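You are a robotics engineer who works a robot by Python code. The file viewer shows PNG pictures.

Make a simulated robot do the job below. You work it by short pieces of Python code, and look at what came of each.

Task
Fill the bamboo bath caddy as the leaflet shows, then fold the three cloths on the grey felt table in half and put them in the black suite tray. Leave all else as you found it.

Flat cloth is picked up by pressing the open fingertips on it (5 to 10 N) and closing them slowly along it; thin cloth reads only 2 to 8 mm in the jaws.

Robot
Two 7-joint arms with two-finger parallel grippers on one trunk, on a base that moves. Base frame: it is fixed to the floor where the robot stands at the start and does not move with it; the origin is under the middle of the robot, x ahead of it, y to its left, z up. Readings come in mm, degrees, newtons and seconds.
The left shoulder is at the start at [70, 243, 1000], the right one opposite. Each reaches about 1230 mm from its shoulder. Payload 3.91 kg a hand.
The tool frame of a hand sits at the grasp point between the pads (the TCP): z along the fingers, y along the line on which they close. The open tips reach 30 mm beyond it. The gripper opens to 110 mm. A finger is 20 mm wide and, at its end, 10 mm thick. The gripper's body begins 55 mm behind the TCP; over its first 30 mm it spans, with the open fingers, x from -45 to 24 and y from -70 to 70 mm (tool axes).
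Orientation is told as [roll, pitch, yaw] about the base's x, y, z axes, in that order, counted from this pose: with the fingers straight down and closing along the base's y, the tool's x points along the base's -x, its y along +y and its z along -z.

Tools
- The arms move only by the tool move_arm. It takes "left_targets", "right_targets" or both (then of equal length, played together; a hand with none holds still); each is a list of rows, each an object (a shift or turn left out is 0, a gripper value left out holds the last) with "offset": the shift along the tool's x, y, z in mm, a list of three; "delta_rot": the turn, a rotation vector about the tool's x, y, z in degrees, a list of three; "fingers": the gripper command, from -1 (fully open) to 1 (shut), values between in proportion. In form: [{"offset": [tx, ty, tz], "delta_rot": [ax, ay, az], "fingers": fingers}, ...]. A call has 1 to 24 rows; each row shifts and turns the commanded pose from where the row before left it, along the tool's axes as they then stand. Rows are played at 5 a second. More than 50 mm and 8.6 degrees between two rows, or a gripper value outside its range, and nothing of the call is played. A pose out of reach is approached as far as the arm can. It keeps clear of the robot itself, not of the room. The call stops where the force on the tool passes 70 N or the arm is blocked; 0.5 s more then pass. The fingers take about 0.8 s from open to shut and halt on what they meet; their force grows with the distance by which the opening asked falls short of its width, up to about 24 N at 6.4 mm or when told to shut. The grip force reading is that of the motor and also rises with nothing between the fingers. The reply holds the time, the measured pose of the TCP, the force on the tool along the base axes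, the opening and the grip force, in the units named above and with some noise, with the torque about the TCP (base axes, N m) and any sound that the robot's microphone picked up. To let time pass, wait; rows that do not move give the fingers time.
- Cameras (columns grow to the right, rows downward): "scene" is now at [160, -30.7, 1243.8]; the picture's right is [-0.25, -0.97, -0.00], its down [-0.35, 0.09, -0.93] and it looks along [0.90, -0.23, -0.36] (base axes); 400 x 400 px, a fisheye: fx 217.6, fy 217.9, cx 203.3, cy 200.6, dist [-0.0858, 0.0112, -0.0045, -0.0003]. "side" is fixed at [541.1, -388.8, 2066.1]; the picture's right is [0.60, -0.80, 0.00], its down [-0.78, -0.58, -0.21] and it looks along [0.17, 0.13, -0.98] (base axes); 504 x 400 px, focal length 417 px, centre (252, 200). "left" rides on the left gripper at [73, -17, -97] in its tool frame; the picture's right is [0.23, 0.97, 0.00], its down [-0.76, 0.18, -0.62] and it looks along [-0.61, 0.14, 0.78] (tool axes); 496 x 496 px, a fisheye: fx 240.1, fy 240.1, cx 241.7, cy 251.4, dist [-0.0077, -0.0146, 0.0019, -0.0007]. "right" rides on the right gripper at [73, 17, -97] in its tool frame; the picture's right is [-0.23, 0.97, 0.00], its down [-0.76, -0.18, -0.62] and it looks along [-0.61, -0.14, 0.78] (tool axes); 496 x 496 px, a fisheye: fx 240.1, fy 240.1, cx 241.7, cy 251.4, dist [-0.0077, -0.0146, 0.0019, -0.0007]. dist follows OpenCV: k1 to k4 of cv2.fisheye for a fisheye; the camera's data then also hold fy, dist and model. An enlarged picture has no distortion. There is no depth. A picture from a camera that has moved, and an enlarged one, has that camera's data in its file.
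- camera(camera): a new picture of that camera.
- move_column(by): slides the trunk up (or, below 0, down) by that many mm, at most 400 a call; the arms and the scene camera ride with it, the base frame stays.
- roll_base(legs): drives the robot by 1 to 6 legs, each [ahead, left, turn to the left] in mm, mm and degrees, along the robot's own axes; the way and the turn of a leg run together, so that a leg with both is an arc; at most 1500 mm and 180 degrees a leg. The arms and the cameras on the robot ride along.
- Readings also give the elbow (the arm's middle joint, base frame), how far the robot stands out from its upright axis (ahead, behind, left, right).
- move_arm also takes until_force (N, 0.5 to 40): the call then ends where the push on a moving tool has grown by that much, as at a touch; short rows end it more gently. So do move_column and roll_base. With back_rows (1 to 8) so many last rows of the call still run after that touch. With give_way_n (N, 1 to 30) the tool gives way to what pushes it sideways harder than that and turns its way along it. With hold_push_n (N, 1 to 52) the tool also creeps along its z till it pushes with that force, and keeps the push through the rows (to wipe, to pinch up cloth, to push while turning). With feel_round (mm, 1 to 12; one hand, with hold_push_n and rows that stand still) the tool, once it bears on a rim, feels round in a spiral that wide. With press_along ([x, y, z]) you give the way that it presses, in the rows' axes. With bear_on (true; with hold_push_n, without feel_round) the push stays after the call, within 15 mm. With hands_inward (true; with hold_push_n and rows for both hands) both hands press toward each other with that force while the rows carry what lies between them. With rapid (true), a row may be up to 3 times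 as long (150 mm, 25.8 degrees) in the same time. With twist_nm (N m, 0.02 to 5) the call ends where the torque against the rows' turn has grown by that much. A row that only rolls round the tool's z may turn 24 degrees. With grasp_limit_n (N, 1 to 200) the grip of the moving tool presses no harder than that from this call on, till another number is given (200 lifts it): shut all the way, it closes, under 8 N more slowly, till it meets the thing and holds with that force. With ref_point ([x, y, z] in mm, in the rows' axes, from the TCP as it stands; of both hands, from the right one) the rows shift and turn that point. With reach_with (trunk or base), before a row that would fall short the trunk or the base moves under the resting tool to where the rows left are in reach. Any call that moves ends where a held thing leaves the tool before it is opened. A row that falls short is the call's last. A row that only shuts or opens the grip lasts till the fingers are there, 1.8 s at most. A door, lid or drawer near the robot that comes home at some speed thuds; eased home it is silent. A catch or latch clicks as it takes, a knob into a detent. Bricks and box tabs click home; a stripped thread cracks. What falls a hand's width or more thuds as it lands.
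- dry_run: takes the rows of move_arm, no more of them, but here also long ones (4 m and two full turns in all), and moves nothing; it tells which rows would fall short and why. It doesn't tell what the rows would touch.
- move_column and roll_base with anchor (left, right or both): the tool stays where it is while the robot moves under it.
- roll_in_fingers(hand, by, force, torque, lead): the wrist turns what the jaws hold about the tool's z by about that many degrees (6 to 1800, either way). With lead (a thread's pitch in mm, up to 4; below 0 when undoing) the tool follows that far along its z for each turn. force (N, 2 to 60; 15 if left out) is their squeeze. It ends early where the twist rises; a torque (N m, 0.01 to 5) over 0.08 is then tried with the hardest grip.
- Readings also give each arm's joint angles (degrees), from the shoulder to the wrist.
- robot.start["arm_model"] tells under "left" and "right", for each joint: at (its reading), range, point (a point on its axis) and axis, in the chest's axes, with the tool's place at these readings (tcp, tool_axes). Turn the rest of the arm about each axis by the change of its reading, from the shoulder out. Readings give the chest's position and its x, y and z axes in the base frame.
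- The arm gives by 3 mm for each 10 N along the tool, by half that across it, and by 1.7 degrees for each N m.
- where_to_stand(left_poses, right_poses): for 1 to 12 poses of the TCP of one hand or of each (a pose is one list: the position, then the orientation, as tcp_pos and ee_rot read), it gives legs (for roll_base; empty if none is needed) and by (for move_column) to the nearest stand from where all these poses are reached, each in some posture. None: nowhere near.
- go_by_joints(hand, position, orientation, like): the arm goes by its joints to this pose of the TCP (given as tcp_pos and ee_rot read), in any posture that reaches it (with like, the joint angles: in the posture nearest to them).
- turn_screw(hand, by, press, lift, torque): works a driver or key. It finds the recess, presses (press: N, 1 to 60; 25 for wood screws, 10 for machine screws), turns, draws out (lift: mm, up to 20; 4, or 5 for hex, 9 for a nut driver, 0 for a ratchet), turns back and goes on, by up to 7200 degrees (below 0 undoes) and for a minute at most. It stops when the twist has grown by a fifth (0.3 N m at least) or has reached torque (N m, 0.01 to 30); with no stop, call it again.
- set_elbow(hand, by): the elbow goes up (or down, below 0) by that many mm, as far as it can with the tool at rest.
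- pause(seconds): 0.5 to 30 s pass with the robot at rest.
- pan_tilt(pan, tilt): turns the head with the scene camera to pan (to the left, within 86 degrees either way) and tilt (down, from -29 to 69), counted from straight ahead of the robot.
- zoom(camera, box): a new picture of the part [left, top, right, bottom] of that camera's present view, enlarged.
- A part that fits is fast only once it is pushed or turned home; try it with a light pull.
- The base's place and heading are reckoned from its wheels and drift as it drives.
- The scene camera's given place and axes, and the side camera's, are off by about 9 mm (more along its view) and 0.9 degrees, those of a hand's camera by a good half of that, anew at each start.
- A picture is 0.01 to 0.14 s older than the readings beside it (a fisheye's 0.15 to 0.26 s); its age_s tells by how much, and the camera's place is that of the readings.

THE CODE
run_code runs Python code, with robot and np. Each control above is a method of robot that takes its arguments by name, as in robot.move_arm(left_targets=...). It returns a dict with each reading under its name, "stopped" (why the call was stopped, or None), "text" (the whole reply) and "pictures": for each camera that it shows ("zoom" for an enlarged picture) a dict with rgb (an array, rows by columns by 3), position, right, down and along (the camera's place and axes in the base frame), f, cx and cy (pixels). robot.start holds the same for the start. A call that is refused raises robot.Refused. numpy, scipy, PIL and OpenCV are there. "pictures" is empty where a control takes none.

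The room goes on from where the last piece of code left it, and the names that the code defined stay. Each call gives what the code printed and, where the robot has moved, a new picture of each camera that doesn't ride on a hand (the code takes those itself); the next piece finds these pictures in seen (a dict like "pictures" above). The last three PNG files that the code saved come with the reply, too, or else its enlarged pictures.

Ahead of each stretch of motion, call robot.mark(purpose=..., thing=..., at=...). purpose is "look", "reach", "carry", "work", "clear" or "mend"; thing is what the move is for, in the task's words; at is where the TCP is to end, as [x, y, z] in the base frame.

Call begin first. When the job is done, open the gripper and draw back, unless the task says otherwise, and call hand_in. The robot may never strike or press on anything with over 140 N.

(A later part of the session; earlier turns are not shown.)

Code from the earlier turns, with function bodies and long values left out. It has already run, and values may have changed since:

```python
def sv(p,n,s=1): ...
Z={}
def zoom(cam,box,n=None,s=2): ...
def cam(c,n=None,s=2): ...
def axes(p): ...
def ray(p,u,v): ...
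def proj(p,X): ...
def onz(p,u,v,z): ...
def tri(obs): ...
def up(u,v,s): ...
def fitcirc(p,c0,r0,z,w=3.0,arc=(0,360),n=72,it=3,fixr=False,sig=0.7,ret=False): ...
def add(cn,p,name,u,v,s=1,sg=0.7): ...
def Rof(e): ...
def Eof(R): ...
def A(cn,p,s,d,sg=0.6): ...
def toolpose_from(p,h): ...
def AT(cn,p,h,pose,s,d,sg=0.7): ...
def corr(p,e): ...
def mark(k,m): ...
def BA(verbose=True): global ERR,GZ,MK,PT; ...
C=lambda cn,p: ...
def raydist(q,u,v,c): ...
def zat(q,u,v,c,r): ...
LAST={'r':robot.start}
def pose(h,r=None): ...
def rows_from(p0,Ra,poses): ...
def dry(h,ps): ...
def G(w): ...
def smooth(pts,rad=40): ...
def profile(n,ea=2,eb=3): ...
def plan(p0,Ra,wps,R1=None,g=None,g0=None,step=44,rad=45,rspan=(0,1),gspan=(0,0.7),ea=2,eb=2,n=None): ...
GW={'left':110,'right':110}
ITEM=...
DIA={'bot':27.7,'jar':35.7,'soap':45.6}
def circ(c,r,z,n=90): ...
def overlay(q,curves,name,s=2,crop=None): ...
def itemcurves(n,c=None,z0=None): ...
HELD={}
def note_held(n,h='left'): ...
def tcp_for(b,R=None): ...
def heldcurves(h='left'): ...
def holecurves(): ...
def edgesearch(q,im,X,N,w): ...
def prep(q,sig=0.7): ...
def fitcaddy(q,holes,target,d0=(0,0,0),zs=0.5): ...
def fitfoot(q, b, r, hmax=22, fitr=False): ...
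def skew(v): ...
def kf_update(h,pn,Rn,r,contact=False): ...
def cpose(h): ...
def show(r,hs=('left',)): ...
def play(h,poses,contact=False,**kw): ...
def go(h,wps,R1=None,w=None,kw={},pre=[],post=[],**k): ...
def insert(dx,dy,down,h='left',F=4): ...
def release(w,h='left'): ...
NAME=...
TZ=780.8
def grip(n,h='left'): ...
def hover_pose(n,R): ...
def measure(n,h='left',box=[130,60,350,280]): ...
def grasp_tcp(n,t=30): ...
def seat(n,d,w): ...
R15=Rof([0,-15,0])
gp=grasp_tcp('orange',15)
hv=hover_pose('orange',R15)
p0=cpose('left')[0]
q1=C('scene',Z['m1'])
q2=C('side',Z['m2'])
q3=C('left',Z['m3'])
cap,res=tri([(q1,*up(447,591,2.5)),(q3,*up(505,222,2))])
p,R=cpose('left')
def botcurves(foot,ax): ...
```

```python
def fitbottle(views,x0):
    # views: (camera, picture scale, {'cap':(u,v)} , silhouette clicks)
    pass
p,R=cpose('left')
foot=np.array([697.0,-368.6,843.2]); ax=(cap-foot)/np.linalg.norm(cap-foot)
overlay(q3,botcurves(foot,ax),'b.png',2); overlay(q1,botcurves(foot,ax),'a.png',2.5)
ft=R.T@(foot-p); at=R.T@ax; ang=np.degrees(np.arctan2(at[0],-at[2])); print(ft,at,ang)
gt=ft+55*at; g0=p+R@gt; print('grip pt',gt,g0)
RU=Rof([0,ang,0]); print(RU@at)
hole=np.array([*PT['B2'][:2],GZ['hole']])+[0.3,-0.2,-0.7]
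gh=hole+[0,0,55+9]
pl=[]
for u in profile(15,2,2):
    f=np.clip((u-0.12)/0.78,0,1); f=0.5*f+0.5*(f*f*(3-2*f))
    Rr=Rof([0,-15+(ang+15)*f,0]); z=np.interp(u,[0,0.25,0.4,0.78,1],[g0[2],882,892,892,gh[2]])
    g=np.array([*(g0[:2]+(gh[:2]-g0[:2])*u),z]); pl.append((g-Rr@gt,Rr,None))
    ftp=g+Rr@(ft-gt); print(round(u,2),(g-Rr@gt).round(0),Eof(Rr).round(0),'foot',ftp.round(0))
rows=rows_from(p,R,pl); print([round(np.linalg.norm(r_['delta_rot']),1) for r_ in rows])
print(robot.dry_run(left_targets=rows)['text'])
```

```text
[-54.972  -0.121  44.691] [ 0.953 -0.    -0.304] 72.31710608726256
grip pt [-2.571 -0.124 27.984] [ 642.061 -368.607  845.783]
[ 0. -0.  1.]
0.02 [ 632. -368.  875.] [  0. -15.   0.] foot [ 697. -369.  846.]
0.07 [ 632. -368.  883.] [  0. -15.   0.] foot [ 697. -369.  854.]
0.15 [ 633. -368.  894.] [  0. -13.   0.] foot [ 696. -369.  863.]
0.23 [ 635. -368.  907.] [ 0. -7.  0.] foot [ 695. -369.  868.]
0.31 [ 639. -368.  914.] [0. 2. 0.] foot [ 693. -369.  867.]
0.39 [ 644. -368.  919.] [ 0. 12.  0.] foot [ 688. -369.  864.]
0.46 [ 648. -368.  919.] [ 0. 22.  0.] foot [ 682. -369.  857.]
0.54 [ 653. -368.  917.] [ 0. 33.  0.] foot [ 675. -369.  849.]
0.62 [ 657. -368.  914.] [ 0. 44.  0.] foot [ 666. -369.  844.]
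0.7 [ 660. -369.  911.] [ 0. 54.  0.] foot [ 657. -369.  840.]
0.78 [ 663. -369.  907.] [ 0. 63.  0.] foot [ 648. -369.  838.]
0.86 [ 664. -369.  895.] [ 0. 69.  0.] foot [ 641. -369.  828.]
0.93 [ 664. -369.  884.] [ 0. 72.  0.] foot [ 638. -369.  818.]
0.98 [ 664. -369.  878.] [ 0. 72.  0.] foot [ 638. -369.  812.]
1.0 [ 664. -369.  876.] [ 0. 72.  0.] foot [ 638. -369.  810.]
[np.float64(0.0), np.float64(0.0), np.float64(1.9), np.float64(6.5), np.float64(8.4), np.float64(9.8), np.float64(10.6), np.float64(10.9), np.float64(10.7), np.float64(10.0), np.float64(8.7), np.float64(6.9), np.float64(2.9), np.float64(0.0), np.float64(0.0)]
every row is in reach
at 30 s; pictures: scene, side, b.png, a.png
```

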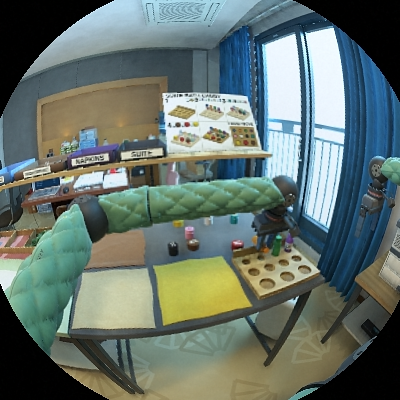

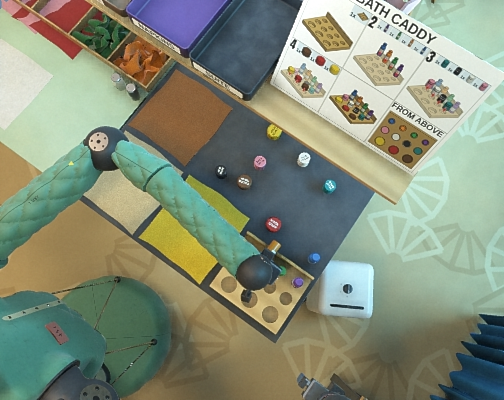

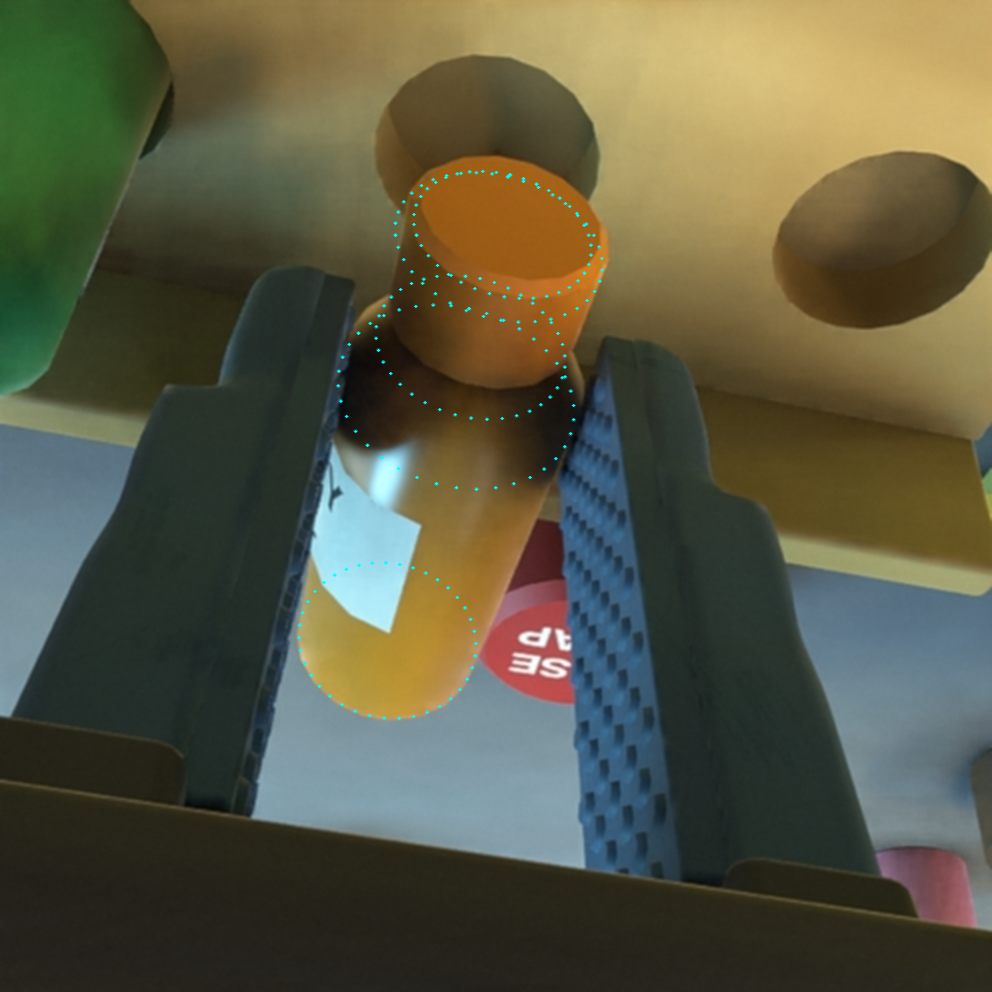

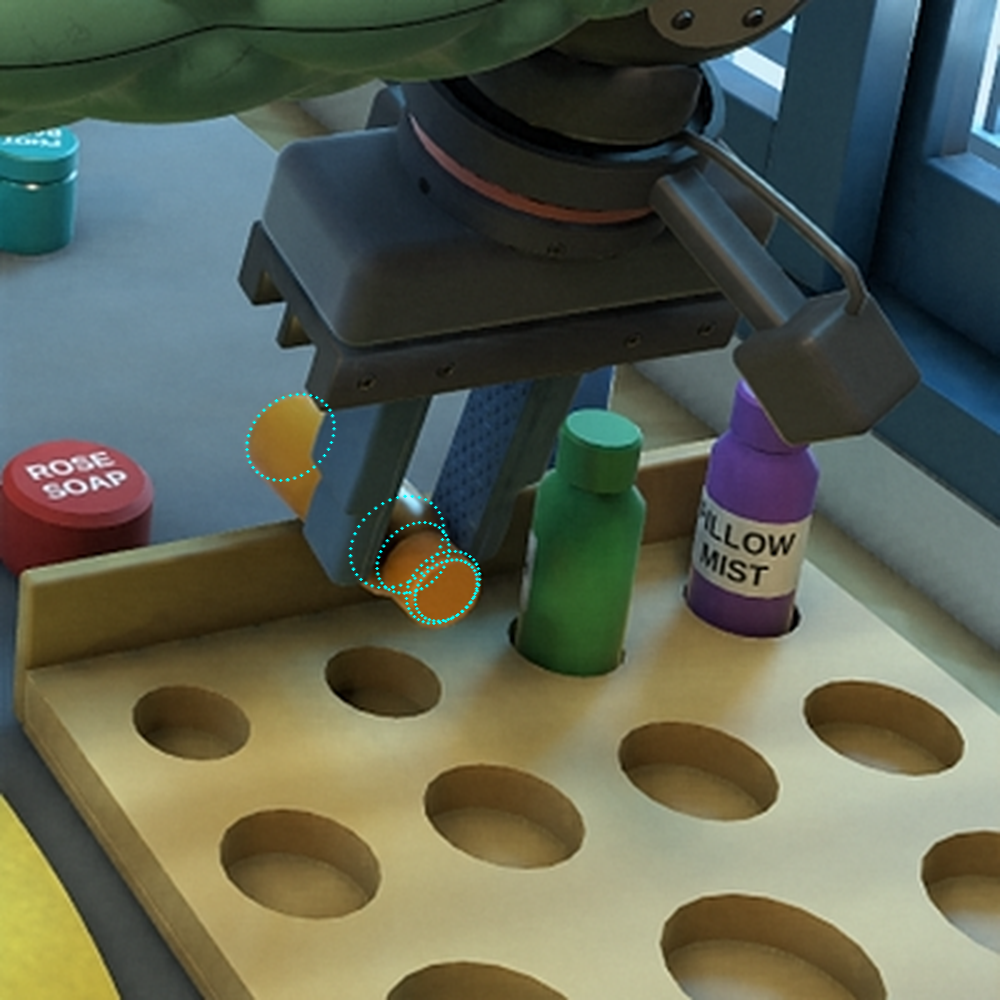

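```python
pl=[]
for u in profile(22,2,3):
    f=np.clip((u-0.14)/0.76,0,1); f=0.6*f+0.4*(f*f*(3-2*f))
    Rr=Rof([0,-15+(ang+15)*f,0]); z=np.interp(u,[0,0.25,0.4,0.75,1],[g0[2],886,898,898,gh[2]+2])
    g=np.array([*(g0[:2]+(gh[:2]-g0[:2])*u),z]); pl.append((g-Rr@gt,Rr,None))
robot.mark(purpose='mend',thing=NAME['orange'],at=pl[-1][0].tolist())
r=play('left',pl)
HELD.update(b=ft,R=RU)
p,R=pose('left'); Z['m4']=zoom('left',[130,130,350,350]); Z['m5']=zoom('scene',[232,200,302,270])
for nm,q,s in [('a.png',C('left',Z['m4']),2),('b.png',C('scene',Z['m5']),2.5)]:
    overlay(q,botcurves(p+R@ft,R@at)+holecurves(),nm,s)
print(p+R@ft)
```

```text
left t 34.9 pos [664.1, -367.9, 878.4] rot [0.2, 72.2, 0.2] F [0.2, 0.5, -0.4] w 26.6 gf 23.4 elb [582.0, 68.0, 973.0]
[ 638.353 -367.954  812.398]
at 35 s; pictures: scene, side, a.png, b.png
```

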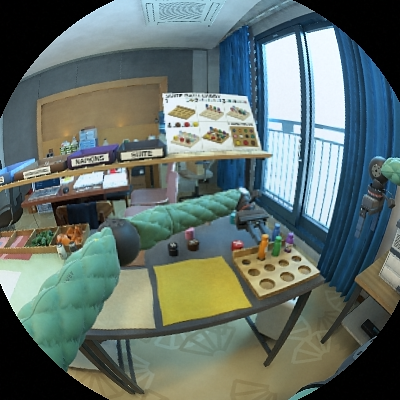

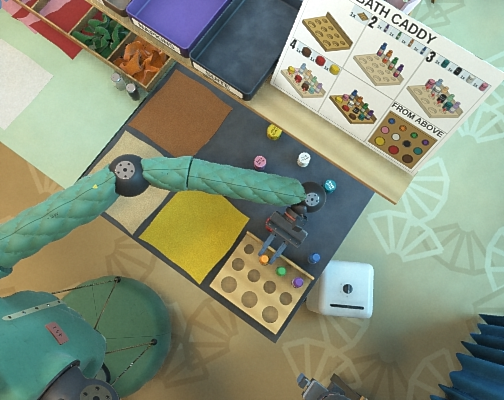

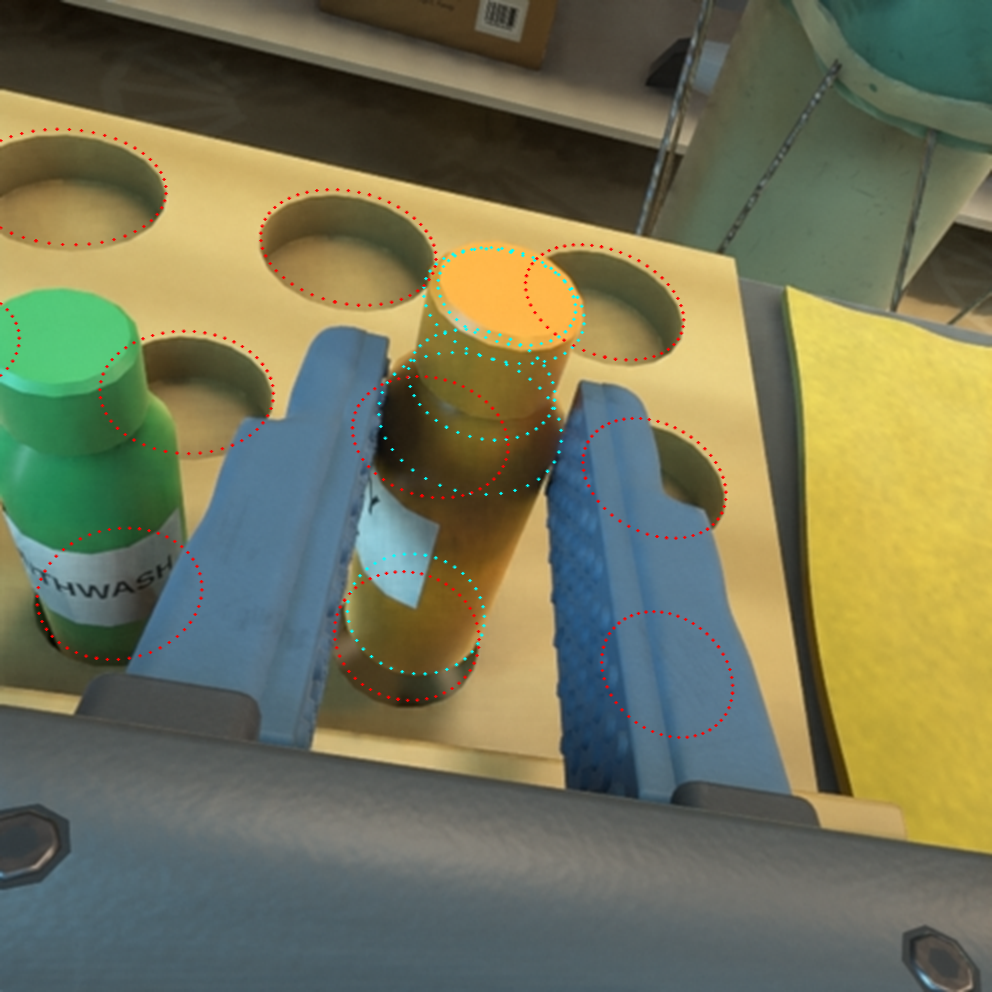

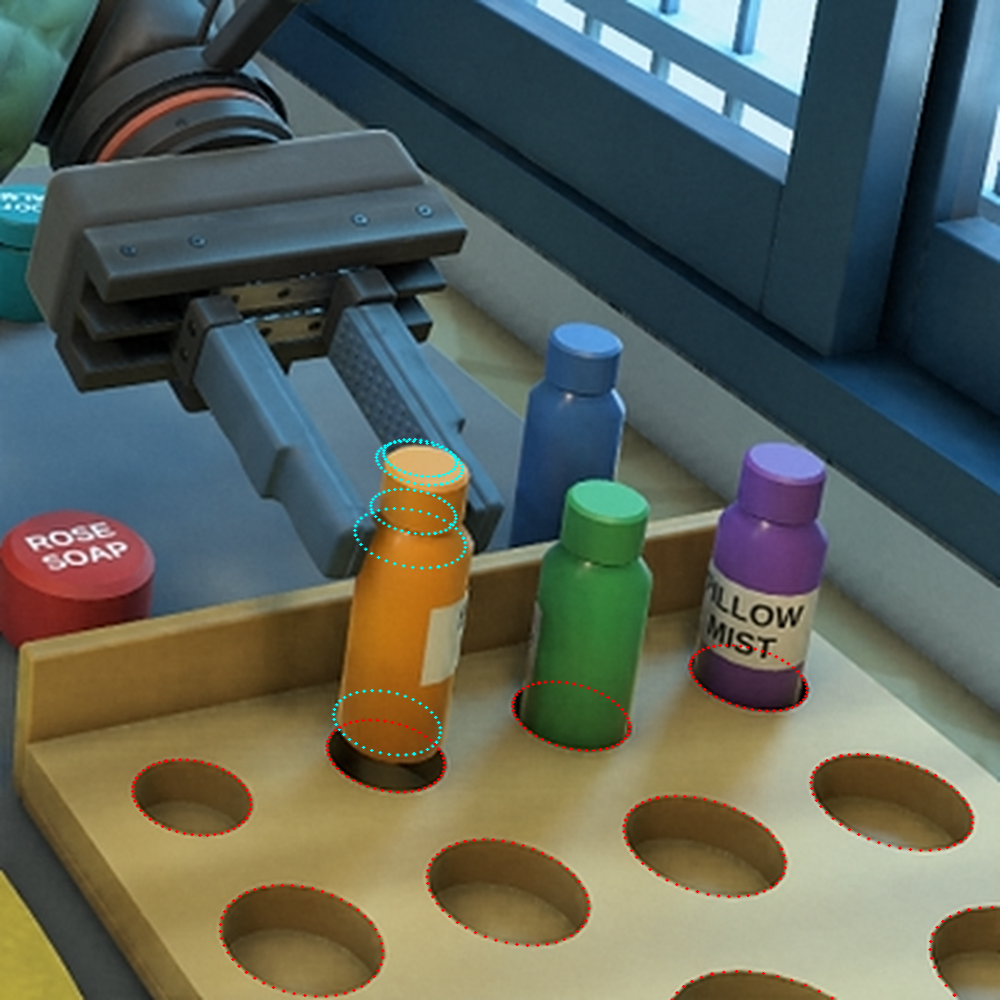

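```python
qs=C('scene',Z['m5']); qh=C('left',Z['m4']); qd=C('side',zoom('side',[225,225,309,292],'c.png'))
ds=fitcaddy(qs,['B1','J1','J2','J3','J4'],None); dh=fitcaddy(qh,['S2','S3','S1','J3'],None,(1.5,0,0)); dd=fitcaddy(qd,['B1','J1','J2','J3','J4'],None); print(ds,dh,dd)
def shifted(q,d): q=dict(q); q['position']=q['position']-d; return q
qs2=shifted(qs,ds[0]); qh2=shifted(qh,dh[0]); qd2=shifted(qd,dd[0])
b=p+R@ft
for z in (809,810,811,812,813):
    a=fitfoot(qs2,np.array([637.5,-369.5,z]),13.9,hmax=20); c=fitfoot(qh2,np.array([637,-368.5,z]),13.9,hmax=10)
    print(z,a[0][:2]+[637.5,-369.5],round(a[1],2),c[0][:2]+[637,-368.5],round(c[1],2))
print('cap side',fitcirc(qd2,[636.5,-369],10.6,892,w=2.5),'hole',PT['B2'])
print('cap scene',onz(qs2,*up(427,464,2.5),893.5),tri([(qs2,*up(427,464,2.5)),(qh2,*up(507,290,2))]))
```

```text
(array([-0.055, -0.257, -0.152]), 0.06772950537975753, 293) (array([ 0.853, -0.161, -1.459]), 0.13529275200667357, 206) (array([-0.049, -0.266,  0.395]), 0.07114648747757535, 223)
809 [ 639.038 -369.176] 0.14 [ 635.302 -368.556] 0.17
810 [ 637.882 -368.395] 0.14 [ 635.79  -368.597] 0.18
811 [ 636.715 -367.622] 0.13 [ 636.295 -368.622] 0.19
812 [ 635.566 -366.829] 0.14 [ 636.9   -368.677] 0.21
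813 [ 634.415 -366.05 ] 0.14 [ 637.493 -368.758] 0.22
cap side (array([ 635.177, -367.719,  892.   ]), np.float64(9.942627087012957), 0.22194446332287132, 72) hole [ 637.795 -368.431  801.923]
cap scene [ 636.162 -368.836  893.5  ] (array([ 634.787, -367.842,  894.462]), [0.0, 0.0])
at 35 s; pictures: c.png
```

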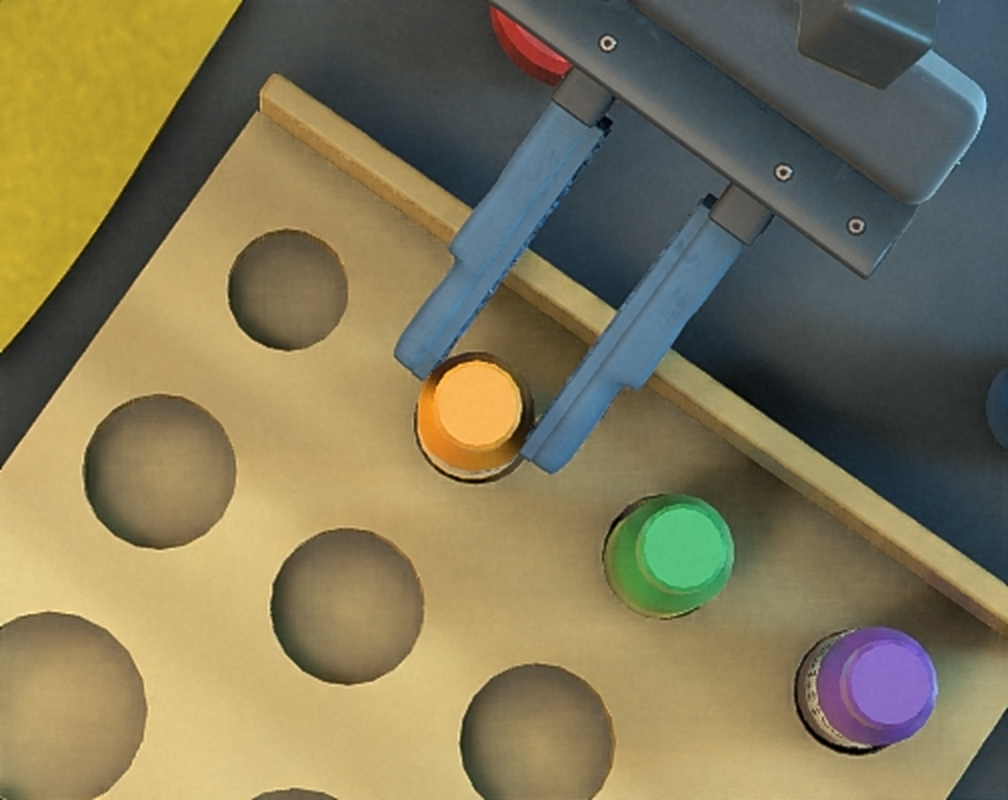

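```python
seat('orange',[1.5,-0.2,-9.0],42)
RV=Rof([0,0,0]); gp=grasp_tcp('blue',0); p0=cpose('left')[0]; print(gp)
robot.mark(purpose='reach',thing=NAME['blue'],at=gp.tolist())
go('left',[p0+[40,0,45],[gp[0]-5,gp[1]+40,935],gp+[0,0,62]],RV,w=54,gspan=(0.3,0.7),rspan=(0.12,0.95),step=36,rad=40)
Z['b1']=zoom('left',[130,110,350,330]); overlay(C('left',Z['b1']),itemcurves('blue'),'a.png')
zoom('scene',[232,200,302,270],'b.png',2.5);
```

```text
left t 36.9 pos [665.5, -368.1, 857.0] rot [0.3, 72.2, 0.2] F [-0.1, 0.7, 0.2] w 26.6 gf 23.1 elb [581.0, 64.0, 964.0]
["stopped in row 6 (left hand): the force on the tool changed by as much as was asked; the commanded pose now lies on the row's line, as far along as the tool got"]
went down 21.399999999999977 of 24.0
left t 37.4 pos [666.1, -368.1, 857.4] rot [0.4, 72.3, 0.4] F [0.1, 0.7, 0.4] w 41.6 gf 0.1 elb [581.0, 64.0, 964.0]
[ 729.901 -483.288  846.   ]
big pose miss [-0.301 15.088  8.2  ] [-0.21   3.899  0.307]
left t 41.4 pos [729.6, -468.2, 916.2] rot [-0.2, 3.9, 0.3] F [-0.1, 0.1, -0.1] w 53.8 gf 0.0 elb [549.0, 5.0, 1083.0]
['left hand out of reach, approached as far as the arm can: row 12 (row 12: joint 2 at its end (1 is at the shoulder); short by 5.0 mm and 2.0 degrees)']
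at 41 s; pictures: scene, side, a.png, b.png
```

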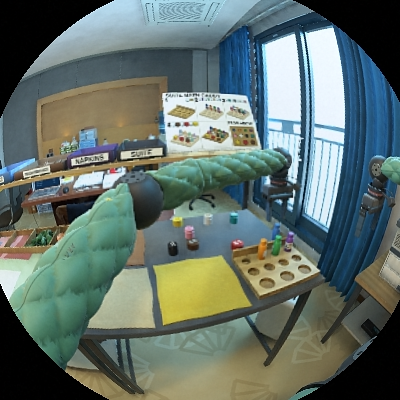

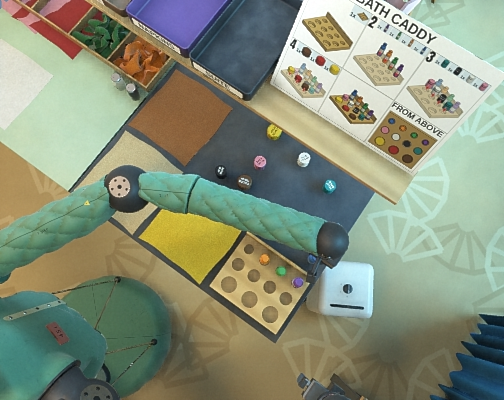

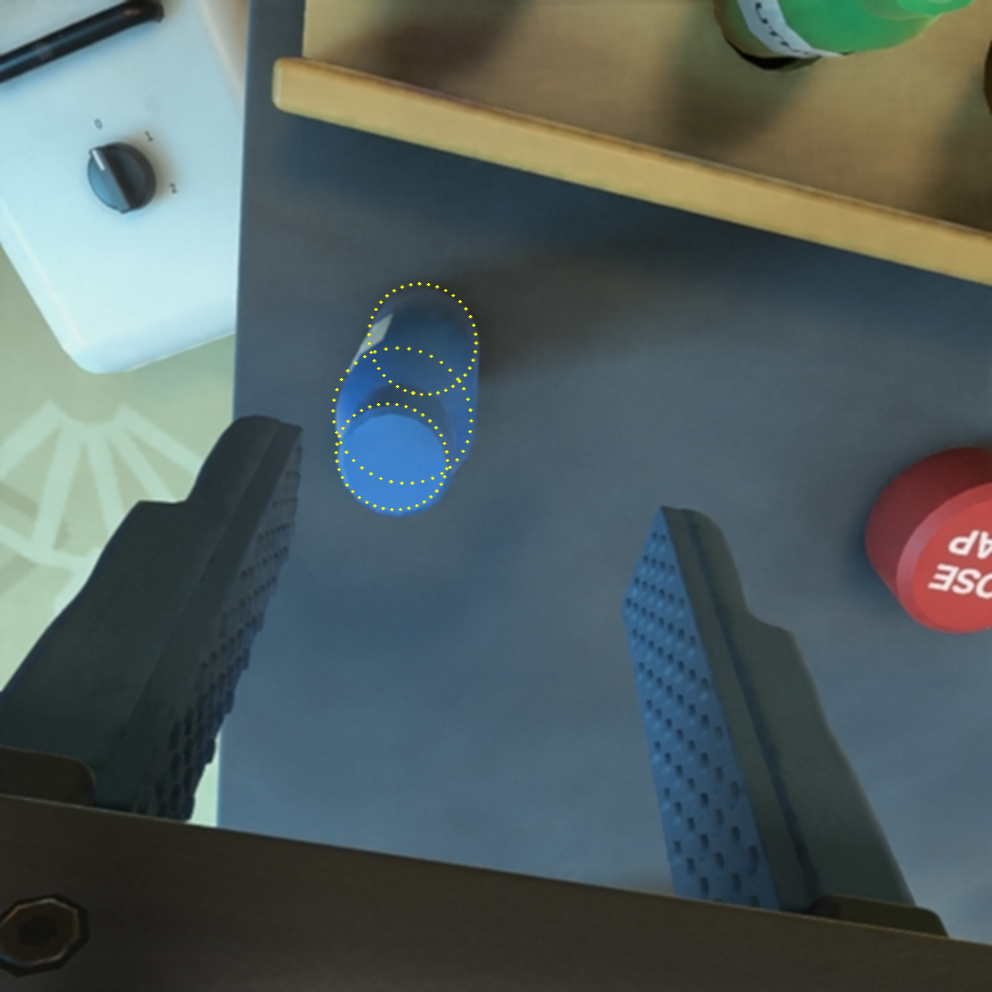

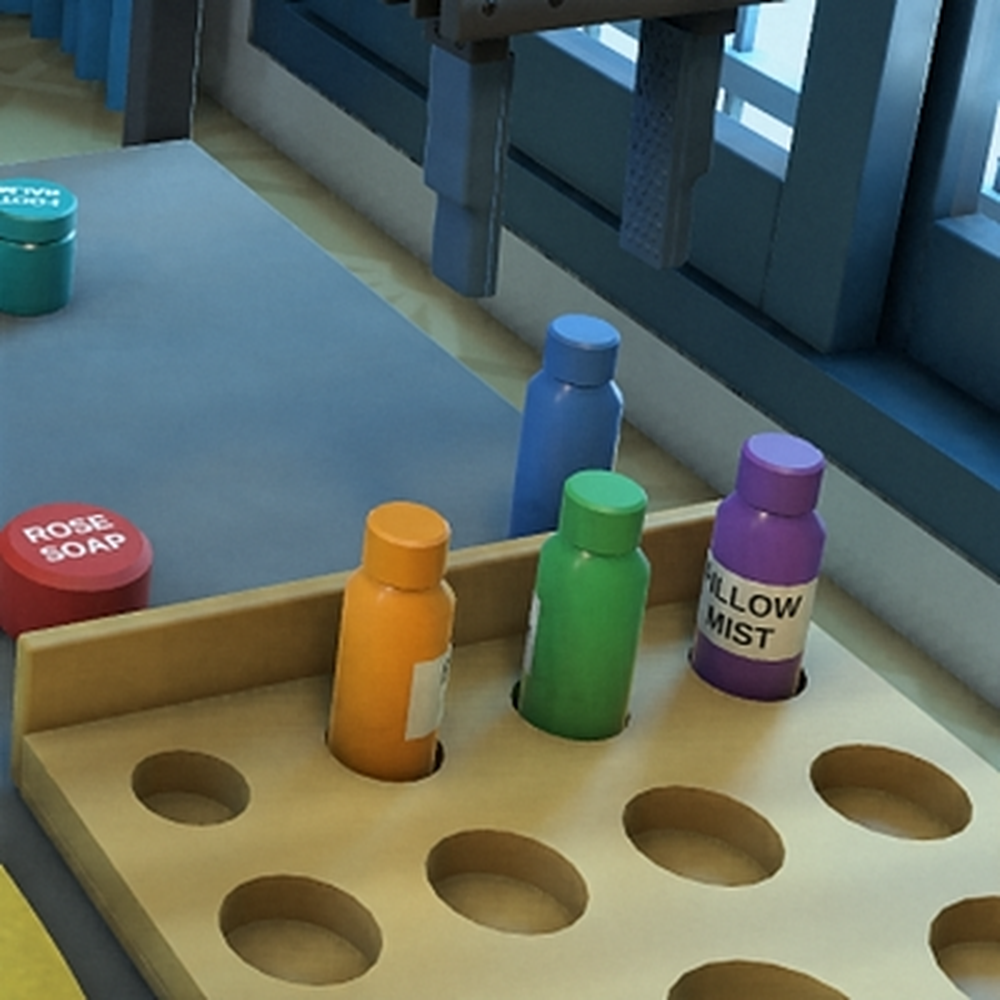

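```python
print(LAST['r']['left_joint angles'],LAST['r']['chest position'],LAST['r']['chest axes'])
def grasp_pose(n,t,yaw=0):
    R=Rof([0,-t,yaw]); s,c=np.sin(np.radians(t)),np.cos(np.radians(t)); k=ITEM[n][0]
    z={'bot':828-12*c,'jar':800.5+10*s,'soap':797.0+10*s}[k]
    d=np.array([np.cos(np.radians(yaw)),np.sin(np.radians(yaw))])
    return np.array([*(PT[n][:2]+12*s*d),z])-30*R[:,2],R
def drypath(h,ps):
    r=robot.dry_run(**{h+'_targets':rows_from(*cpose(h),ps)}); return r['text']
gp,RB=grasp_pose('blue',22,-35); pre=gp-55*RB[:,2]; print(gp,pre)
ps=plan(*cpose('left'),[pre],RB,step=30)
txt=drypath('left',ps+[(gp,RB,None),(gp+[0,-15,0],RB,None)]); print(txt)
if txt.startswith('every'):
    robot.mark(purpose='reach',thing=NAME['blue'],at=gp.tolist())
    r=play('left',ps); print(r['left_joint angles'],cpose('left')[0],Eof(cpose('left')[1]))
    Z['b2']=zoom('left',[130,110,350,330]); overlay(C('left',Z['b2']),itemcurves('blue'),'a.png')
    print(fitfoot(C('left',Z['b2']),np.array([*PT['blue'][:2],TZ]),13.85,hmax=45,fitr=True))
```

```text
[100.2, -22.1, -90.1, 50.1, 103.3, -93.4, 72.9] [6.9, -7.3, 996.1] [[1.0, 0.0002, -0.007], [-0.0002, 1.0, 0.0073], [0.007, -0.0073, 0.9999]]
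[ 724.378 -479.42   844.689] [ 707.501 -467.603  895.684]
every row is in reach
left t 43.3 pos [707.1, -468.0, 895.2] rot [0.2, -22.1, -35.2] F [0.0, 0.0, 0.0] w 53.8 gf 0.1 elb [575.0, 76.0, 1100.0]
[101.9, -14.0, -94.1, 73.4, 84.6, -73.0, 54.8] [ 707.252 -467.848  895.354] [  0.106 -22.059 -35.103]
(array([-0.382,  0.292, -0.274]), 0.1631621673504462, 31, 28)
at 43 s; pictures: scene, side, a.png
```

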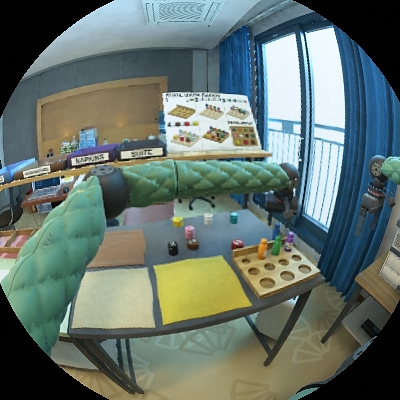

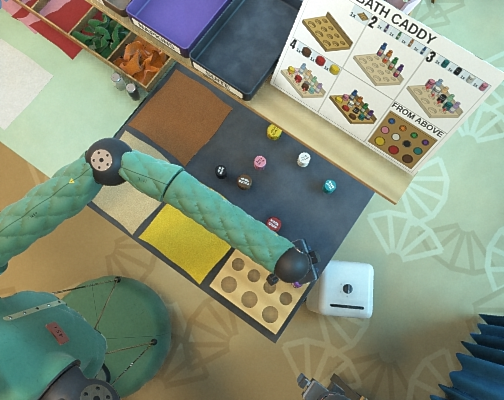

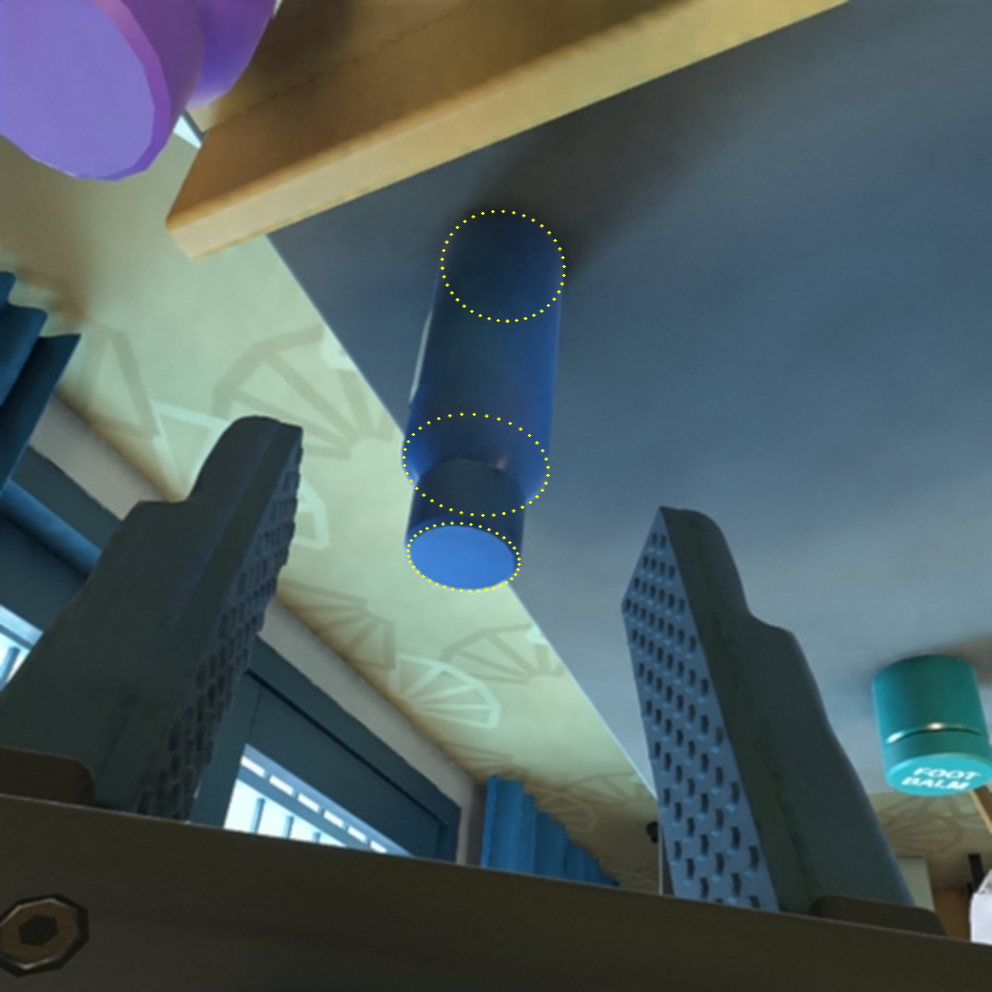

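```python
def grip(n,h='left'):
    w=DIA[ITEM[n][0]]-8; r=play(h,[(*cpose(h),G(w))]); GW[h]=w
    p,R=cpose(h); b=np.array([PT[n][0],PT[n][1],TZ]); HELD.update(n=n,b=R.T@(b-p),R=R); print('in tool',HELD['b']); HELD['b'][1]=0
    assert abs(r[h+'_width']-DIA[ITEM[n][0]]+1.5)<3, 'width'
    z=zoom(h,[130,60,350,280]); p,R=toolpose_from(z,h); q=C(h,z); b=p+R@HELD['b']
    f=fitfoot(q,b,DIA[ITEM[n][0]]/2,hmax={'bot':22,'jar':14,'soap':10}[ITEM[n][0]],fitr=True); print('after grip',f)
    overlay(q,itemcurves(n,b,b[2]),'b.png',1.5)
    assert np.abs(f[0][:2]).max()<2.2 and f[1]<0.4,'hold'
go('left',[gp],RB,step=22,ea=1,eb=2)
grip('blue')
R22=Rof([0,-22,0]); hv=hover_pose('blue',R22); p0=cpose('left')[0]
robot.mark(purpose='carry',thing=NAME['blue'],at=(hv-[0,0,18]).tolist())
go('left',[p0+[0,5,85],[715,-335,932],[hv[0],hv[1],930],hv],R22,rad=45,step=36,rspan=(0.15,0.8))
d=measure('blue')
```

```text
left t 44.8 pos [724.2, -479.6, 844.9] rot [0.2, -22.0, -35.1] F [-0.3, 0.0, 0.0] w 53.8 gf 0.0 elb [575.0, 60.0, 1070.0]
left t 45.3 pos [724.6, -479.5, 844.8] rot [0.2, -21.9, -35.1] F [-0.4, 0.1, 0.1] w 26.9 gf 18.0 elb [575.0, 60.0, 1070.0]
in tool [17.75  -0.082 61.834]
after grip (array([-0.252,  0.346, -0.2  ]), 0.12366313512497307, 33, 28)
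left t 48.3 pos [628.9, -310.0, 871.6] rot [0.0, -22.0, 0.1] F [0.0, -0.5, -0.6] w 26.9 gf 23.4 elb [590.0, 188.0, 1139.0]
foot [ 635.495 -309.945  807.71 ] (array([ 0.374, -0.134,  0.438]), 0.06786145683261857, 36, 28)
caddy (array([ 1.13 ,  0.186, -0.955]), 0.11286647489679069, 218) own rim (z=0) (array([ 0.737,  0.196, -0.   ]), 0.05713803442837495, 44)
hole - foot [ 1.476 -0.181 -6.742]
at 48 s; pictures: scene, side, b.png, a.png
```

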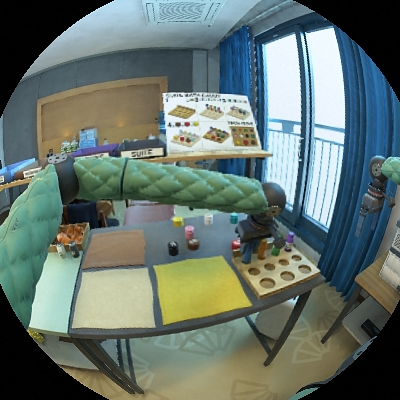

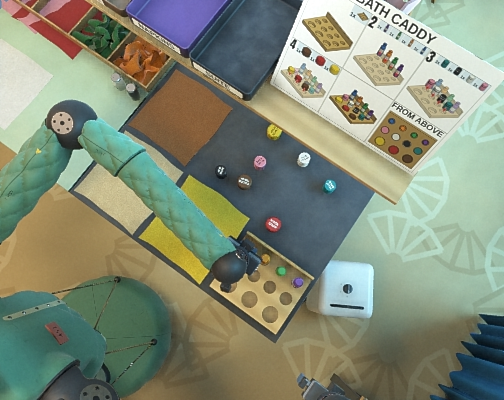

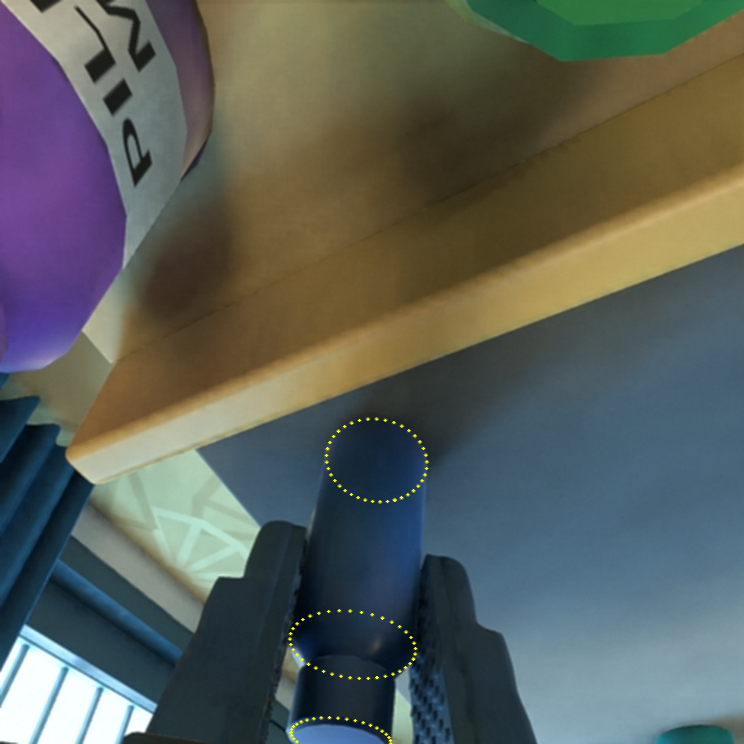

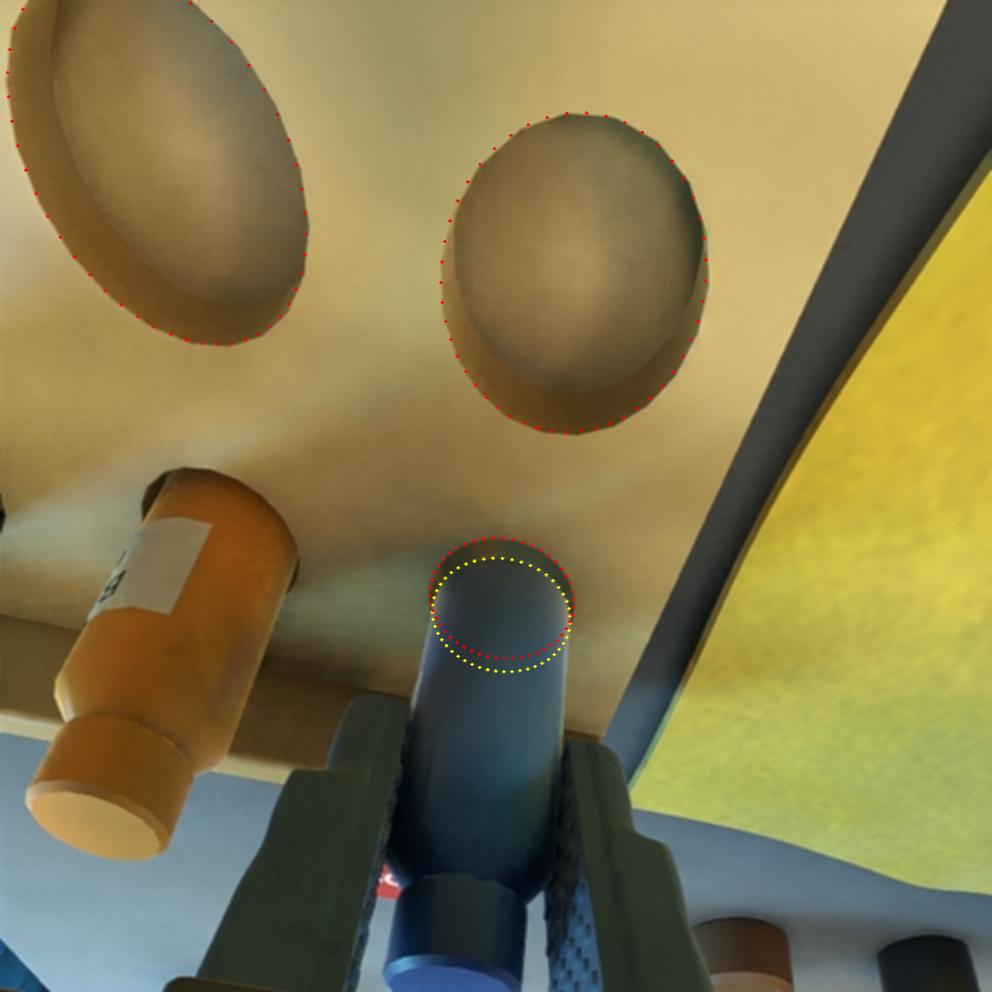

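```python
def seat(n,d,w,h='left',depth=15.0,need=10):
    z0=pose(h)[0][2]; r=insert(d[0],d[1],-d[2]+depth,h); dn=z0-pose(h)[0][2]
    assert dn>-d[2]+need, 'not down'
    release(w,h)
def play2(pl,pr,contact=False,**kw):
    assert len(pl)==len(pr)
    while pl:
        a,pl=pl[:24],pl[24:]; b,pr=pr[:24],pr[24:]
        r=robot.move_arm(left_targets=rows_from(*cpose('left'),a),right_targets=rows_from(*cpose('right'),b),**kw); LAST['r']=r
        kf_update('left',np.array(a[-1][0],float),a[-1][1],r,contact); kf_update('right',np.array(b[-1][0],float),b[-1][1],r,contact)
        if r['stopped']: break
    show(r,('left','right')); return r
seat('blue',[1.4,-0.2,-6.7],42)
gp,RG=grasp_pose('teal',30,0); pre=gp+[-45,0,35]
pr=plan(*cpose('right'),[[730,-520,950],pre],RG,G(58),G(110),step=42,rad=120)
p0=cpose('left')[0]
pl=plan(*cpose('left'),[p0+[-12,0,80],[600,140,940]],RV,G(80),G(42),gspan=(0.3,0.9),n=len(pr))
print(len(pr),max(np.linalg.norm(r_['offset']) for r_ in rows_from(*cpose('left'),pl)))
print(robot.dry_run(left_targets=rows_from(*cpose('left'),pl),right_targets=rows_from(*cpose('right'),pr))['text'])
print([np.linalg.norm(a[0]-b[0]).round() for a,b in zip(pl,pr)])
```

```text
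left t 50.3 pos [630.4, -310.6, 852.9] rot [0.0, -22.0, 0.1] F [0.1, -0.1, -0.6] w 26.9 gf 23.3 elb [592.0, 185.1, 1132.0]
["stopped in row 6 (left hand): the force on the tool changed by as much as was asked; the commanded pose now lies on the row's line, as far along as the tool got"]
went down 18.700000000000045 of 21.7
left t 51.0 pos [630.5, -311.0, 852.5] rot [0.1, -22.0, 0.1] F [-0.3, -0.3, 0.0] w 41.9 gf 0.1 elb [592.0, 184.0, 1132.0]
16 37.4135787782992
every row is in reach
[np.float64(415.0), np.float64(388.0), np.float64(362.0), np.float64(366.0), np.float64(379.0), np.float64(395.0), np.float64(414.0), np.float64(435.0), np.float64(458.0), np.float64(482.0), np.float64(508.0), np.float64(533.0), np.float64(560.0), np.float64(588.0), np.float64(606.0), np.float64(612.0)]
at 51 s; pictures: scene, side
```

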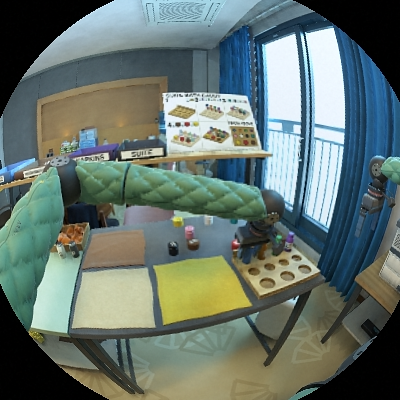

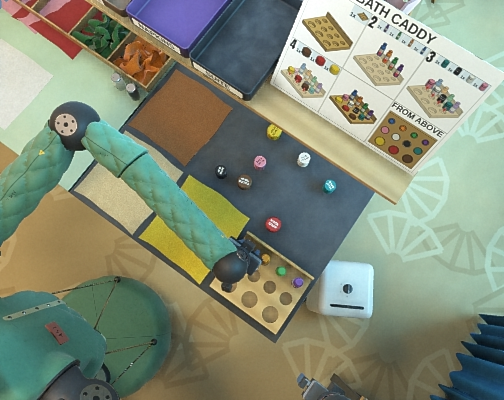

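```python
robot.mark(purpose='reach',thing=NAME['teal'],at=gp.tolist())
r=play2(pl,pr); GW.update(left=80,right=58); print(r['right_joint angles'])
Z['t1']=cam('right'); Z['t1z']=zoom('right',[140,110,360,330])
overlay(C('right',Z['t1z']),sum([itemcurves(n) for n in ['teal','white']],[]),'a.png')
overlay(C('right',Z['t1']),sum([itemcurves(n) for n in ['teal','white','lemon','pink','cocoa','mud']],[]),'b.png',2)
print(fitfoot(C('right',Z['t1z']),np.array([*PT['teal'][:2],TZ]),17.85,hmax=25,fitr=True))
print(fitcirc(C('right',Z['t1z']),PT['teal'],17.5,GZ['jar']-0.5,w=2.5),PT['teal'])
zoom('scene',[228,205,328,305],'c.png',2);
```

```text
left t 55.6 pos [599.4, 140.5, 940.0] rot [0.1, -0.2, 0.0] F [0.3, -0.3, -0.1] w 81.0 gf 0.1 elb [443.0, 619.0, 1109.0]
right t 55.6 pos [888.6, -393.9, 869.1] rot [0.0, -30.0, 0.1] F [0.4, -0.5, 0.1] w 57.9 gf 0.0 elb [383.0, -598.0, 1260.0]
[-45.4, 137.0, 28.8, 99.2, 94.9, -38.0, 47.8]
(array([ 0.342, -0.817, -0.273]), 0.1563762002852549, 33, 28)
(array([ 945.636, -395.617,  819.862]), np.float64(18.420052342536383), 0.19101763267268623, 71) [ 943.759 -394.457  820.34 ]
at 56 s; pictures: scene, side, a.png, b.png, c.png
```

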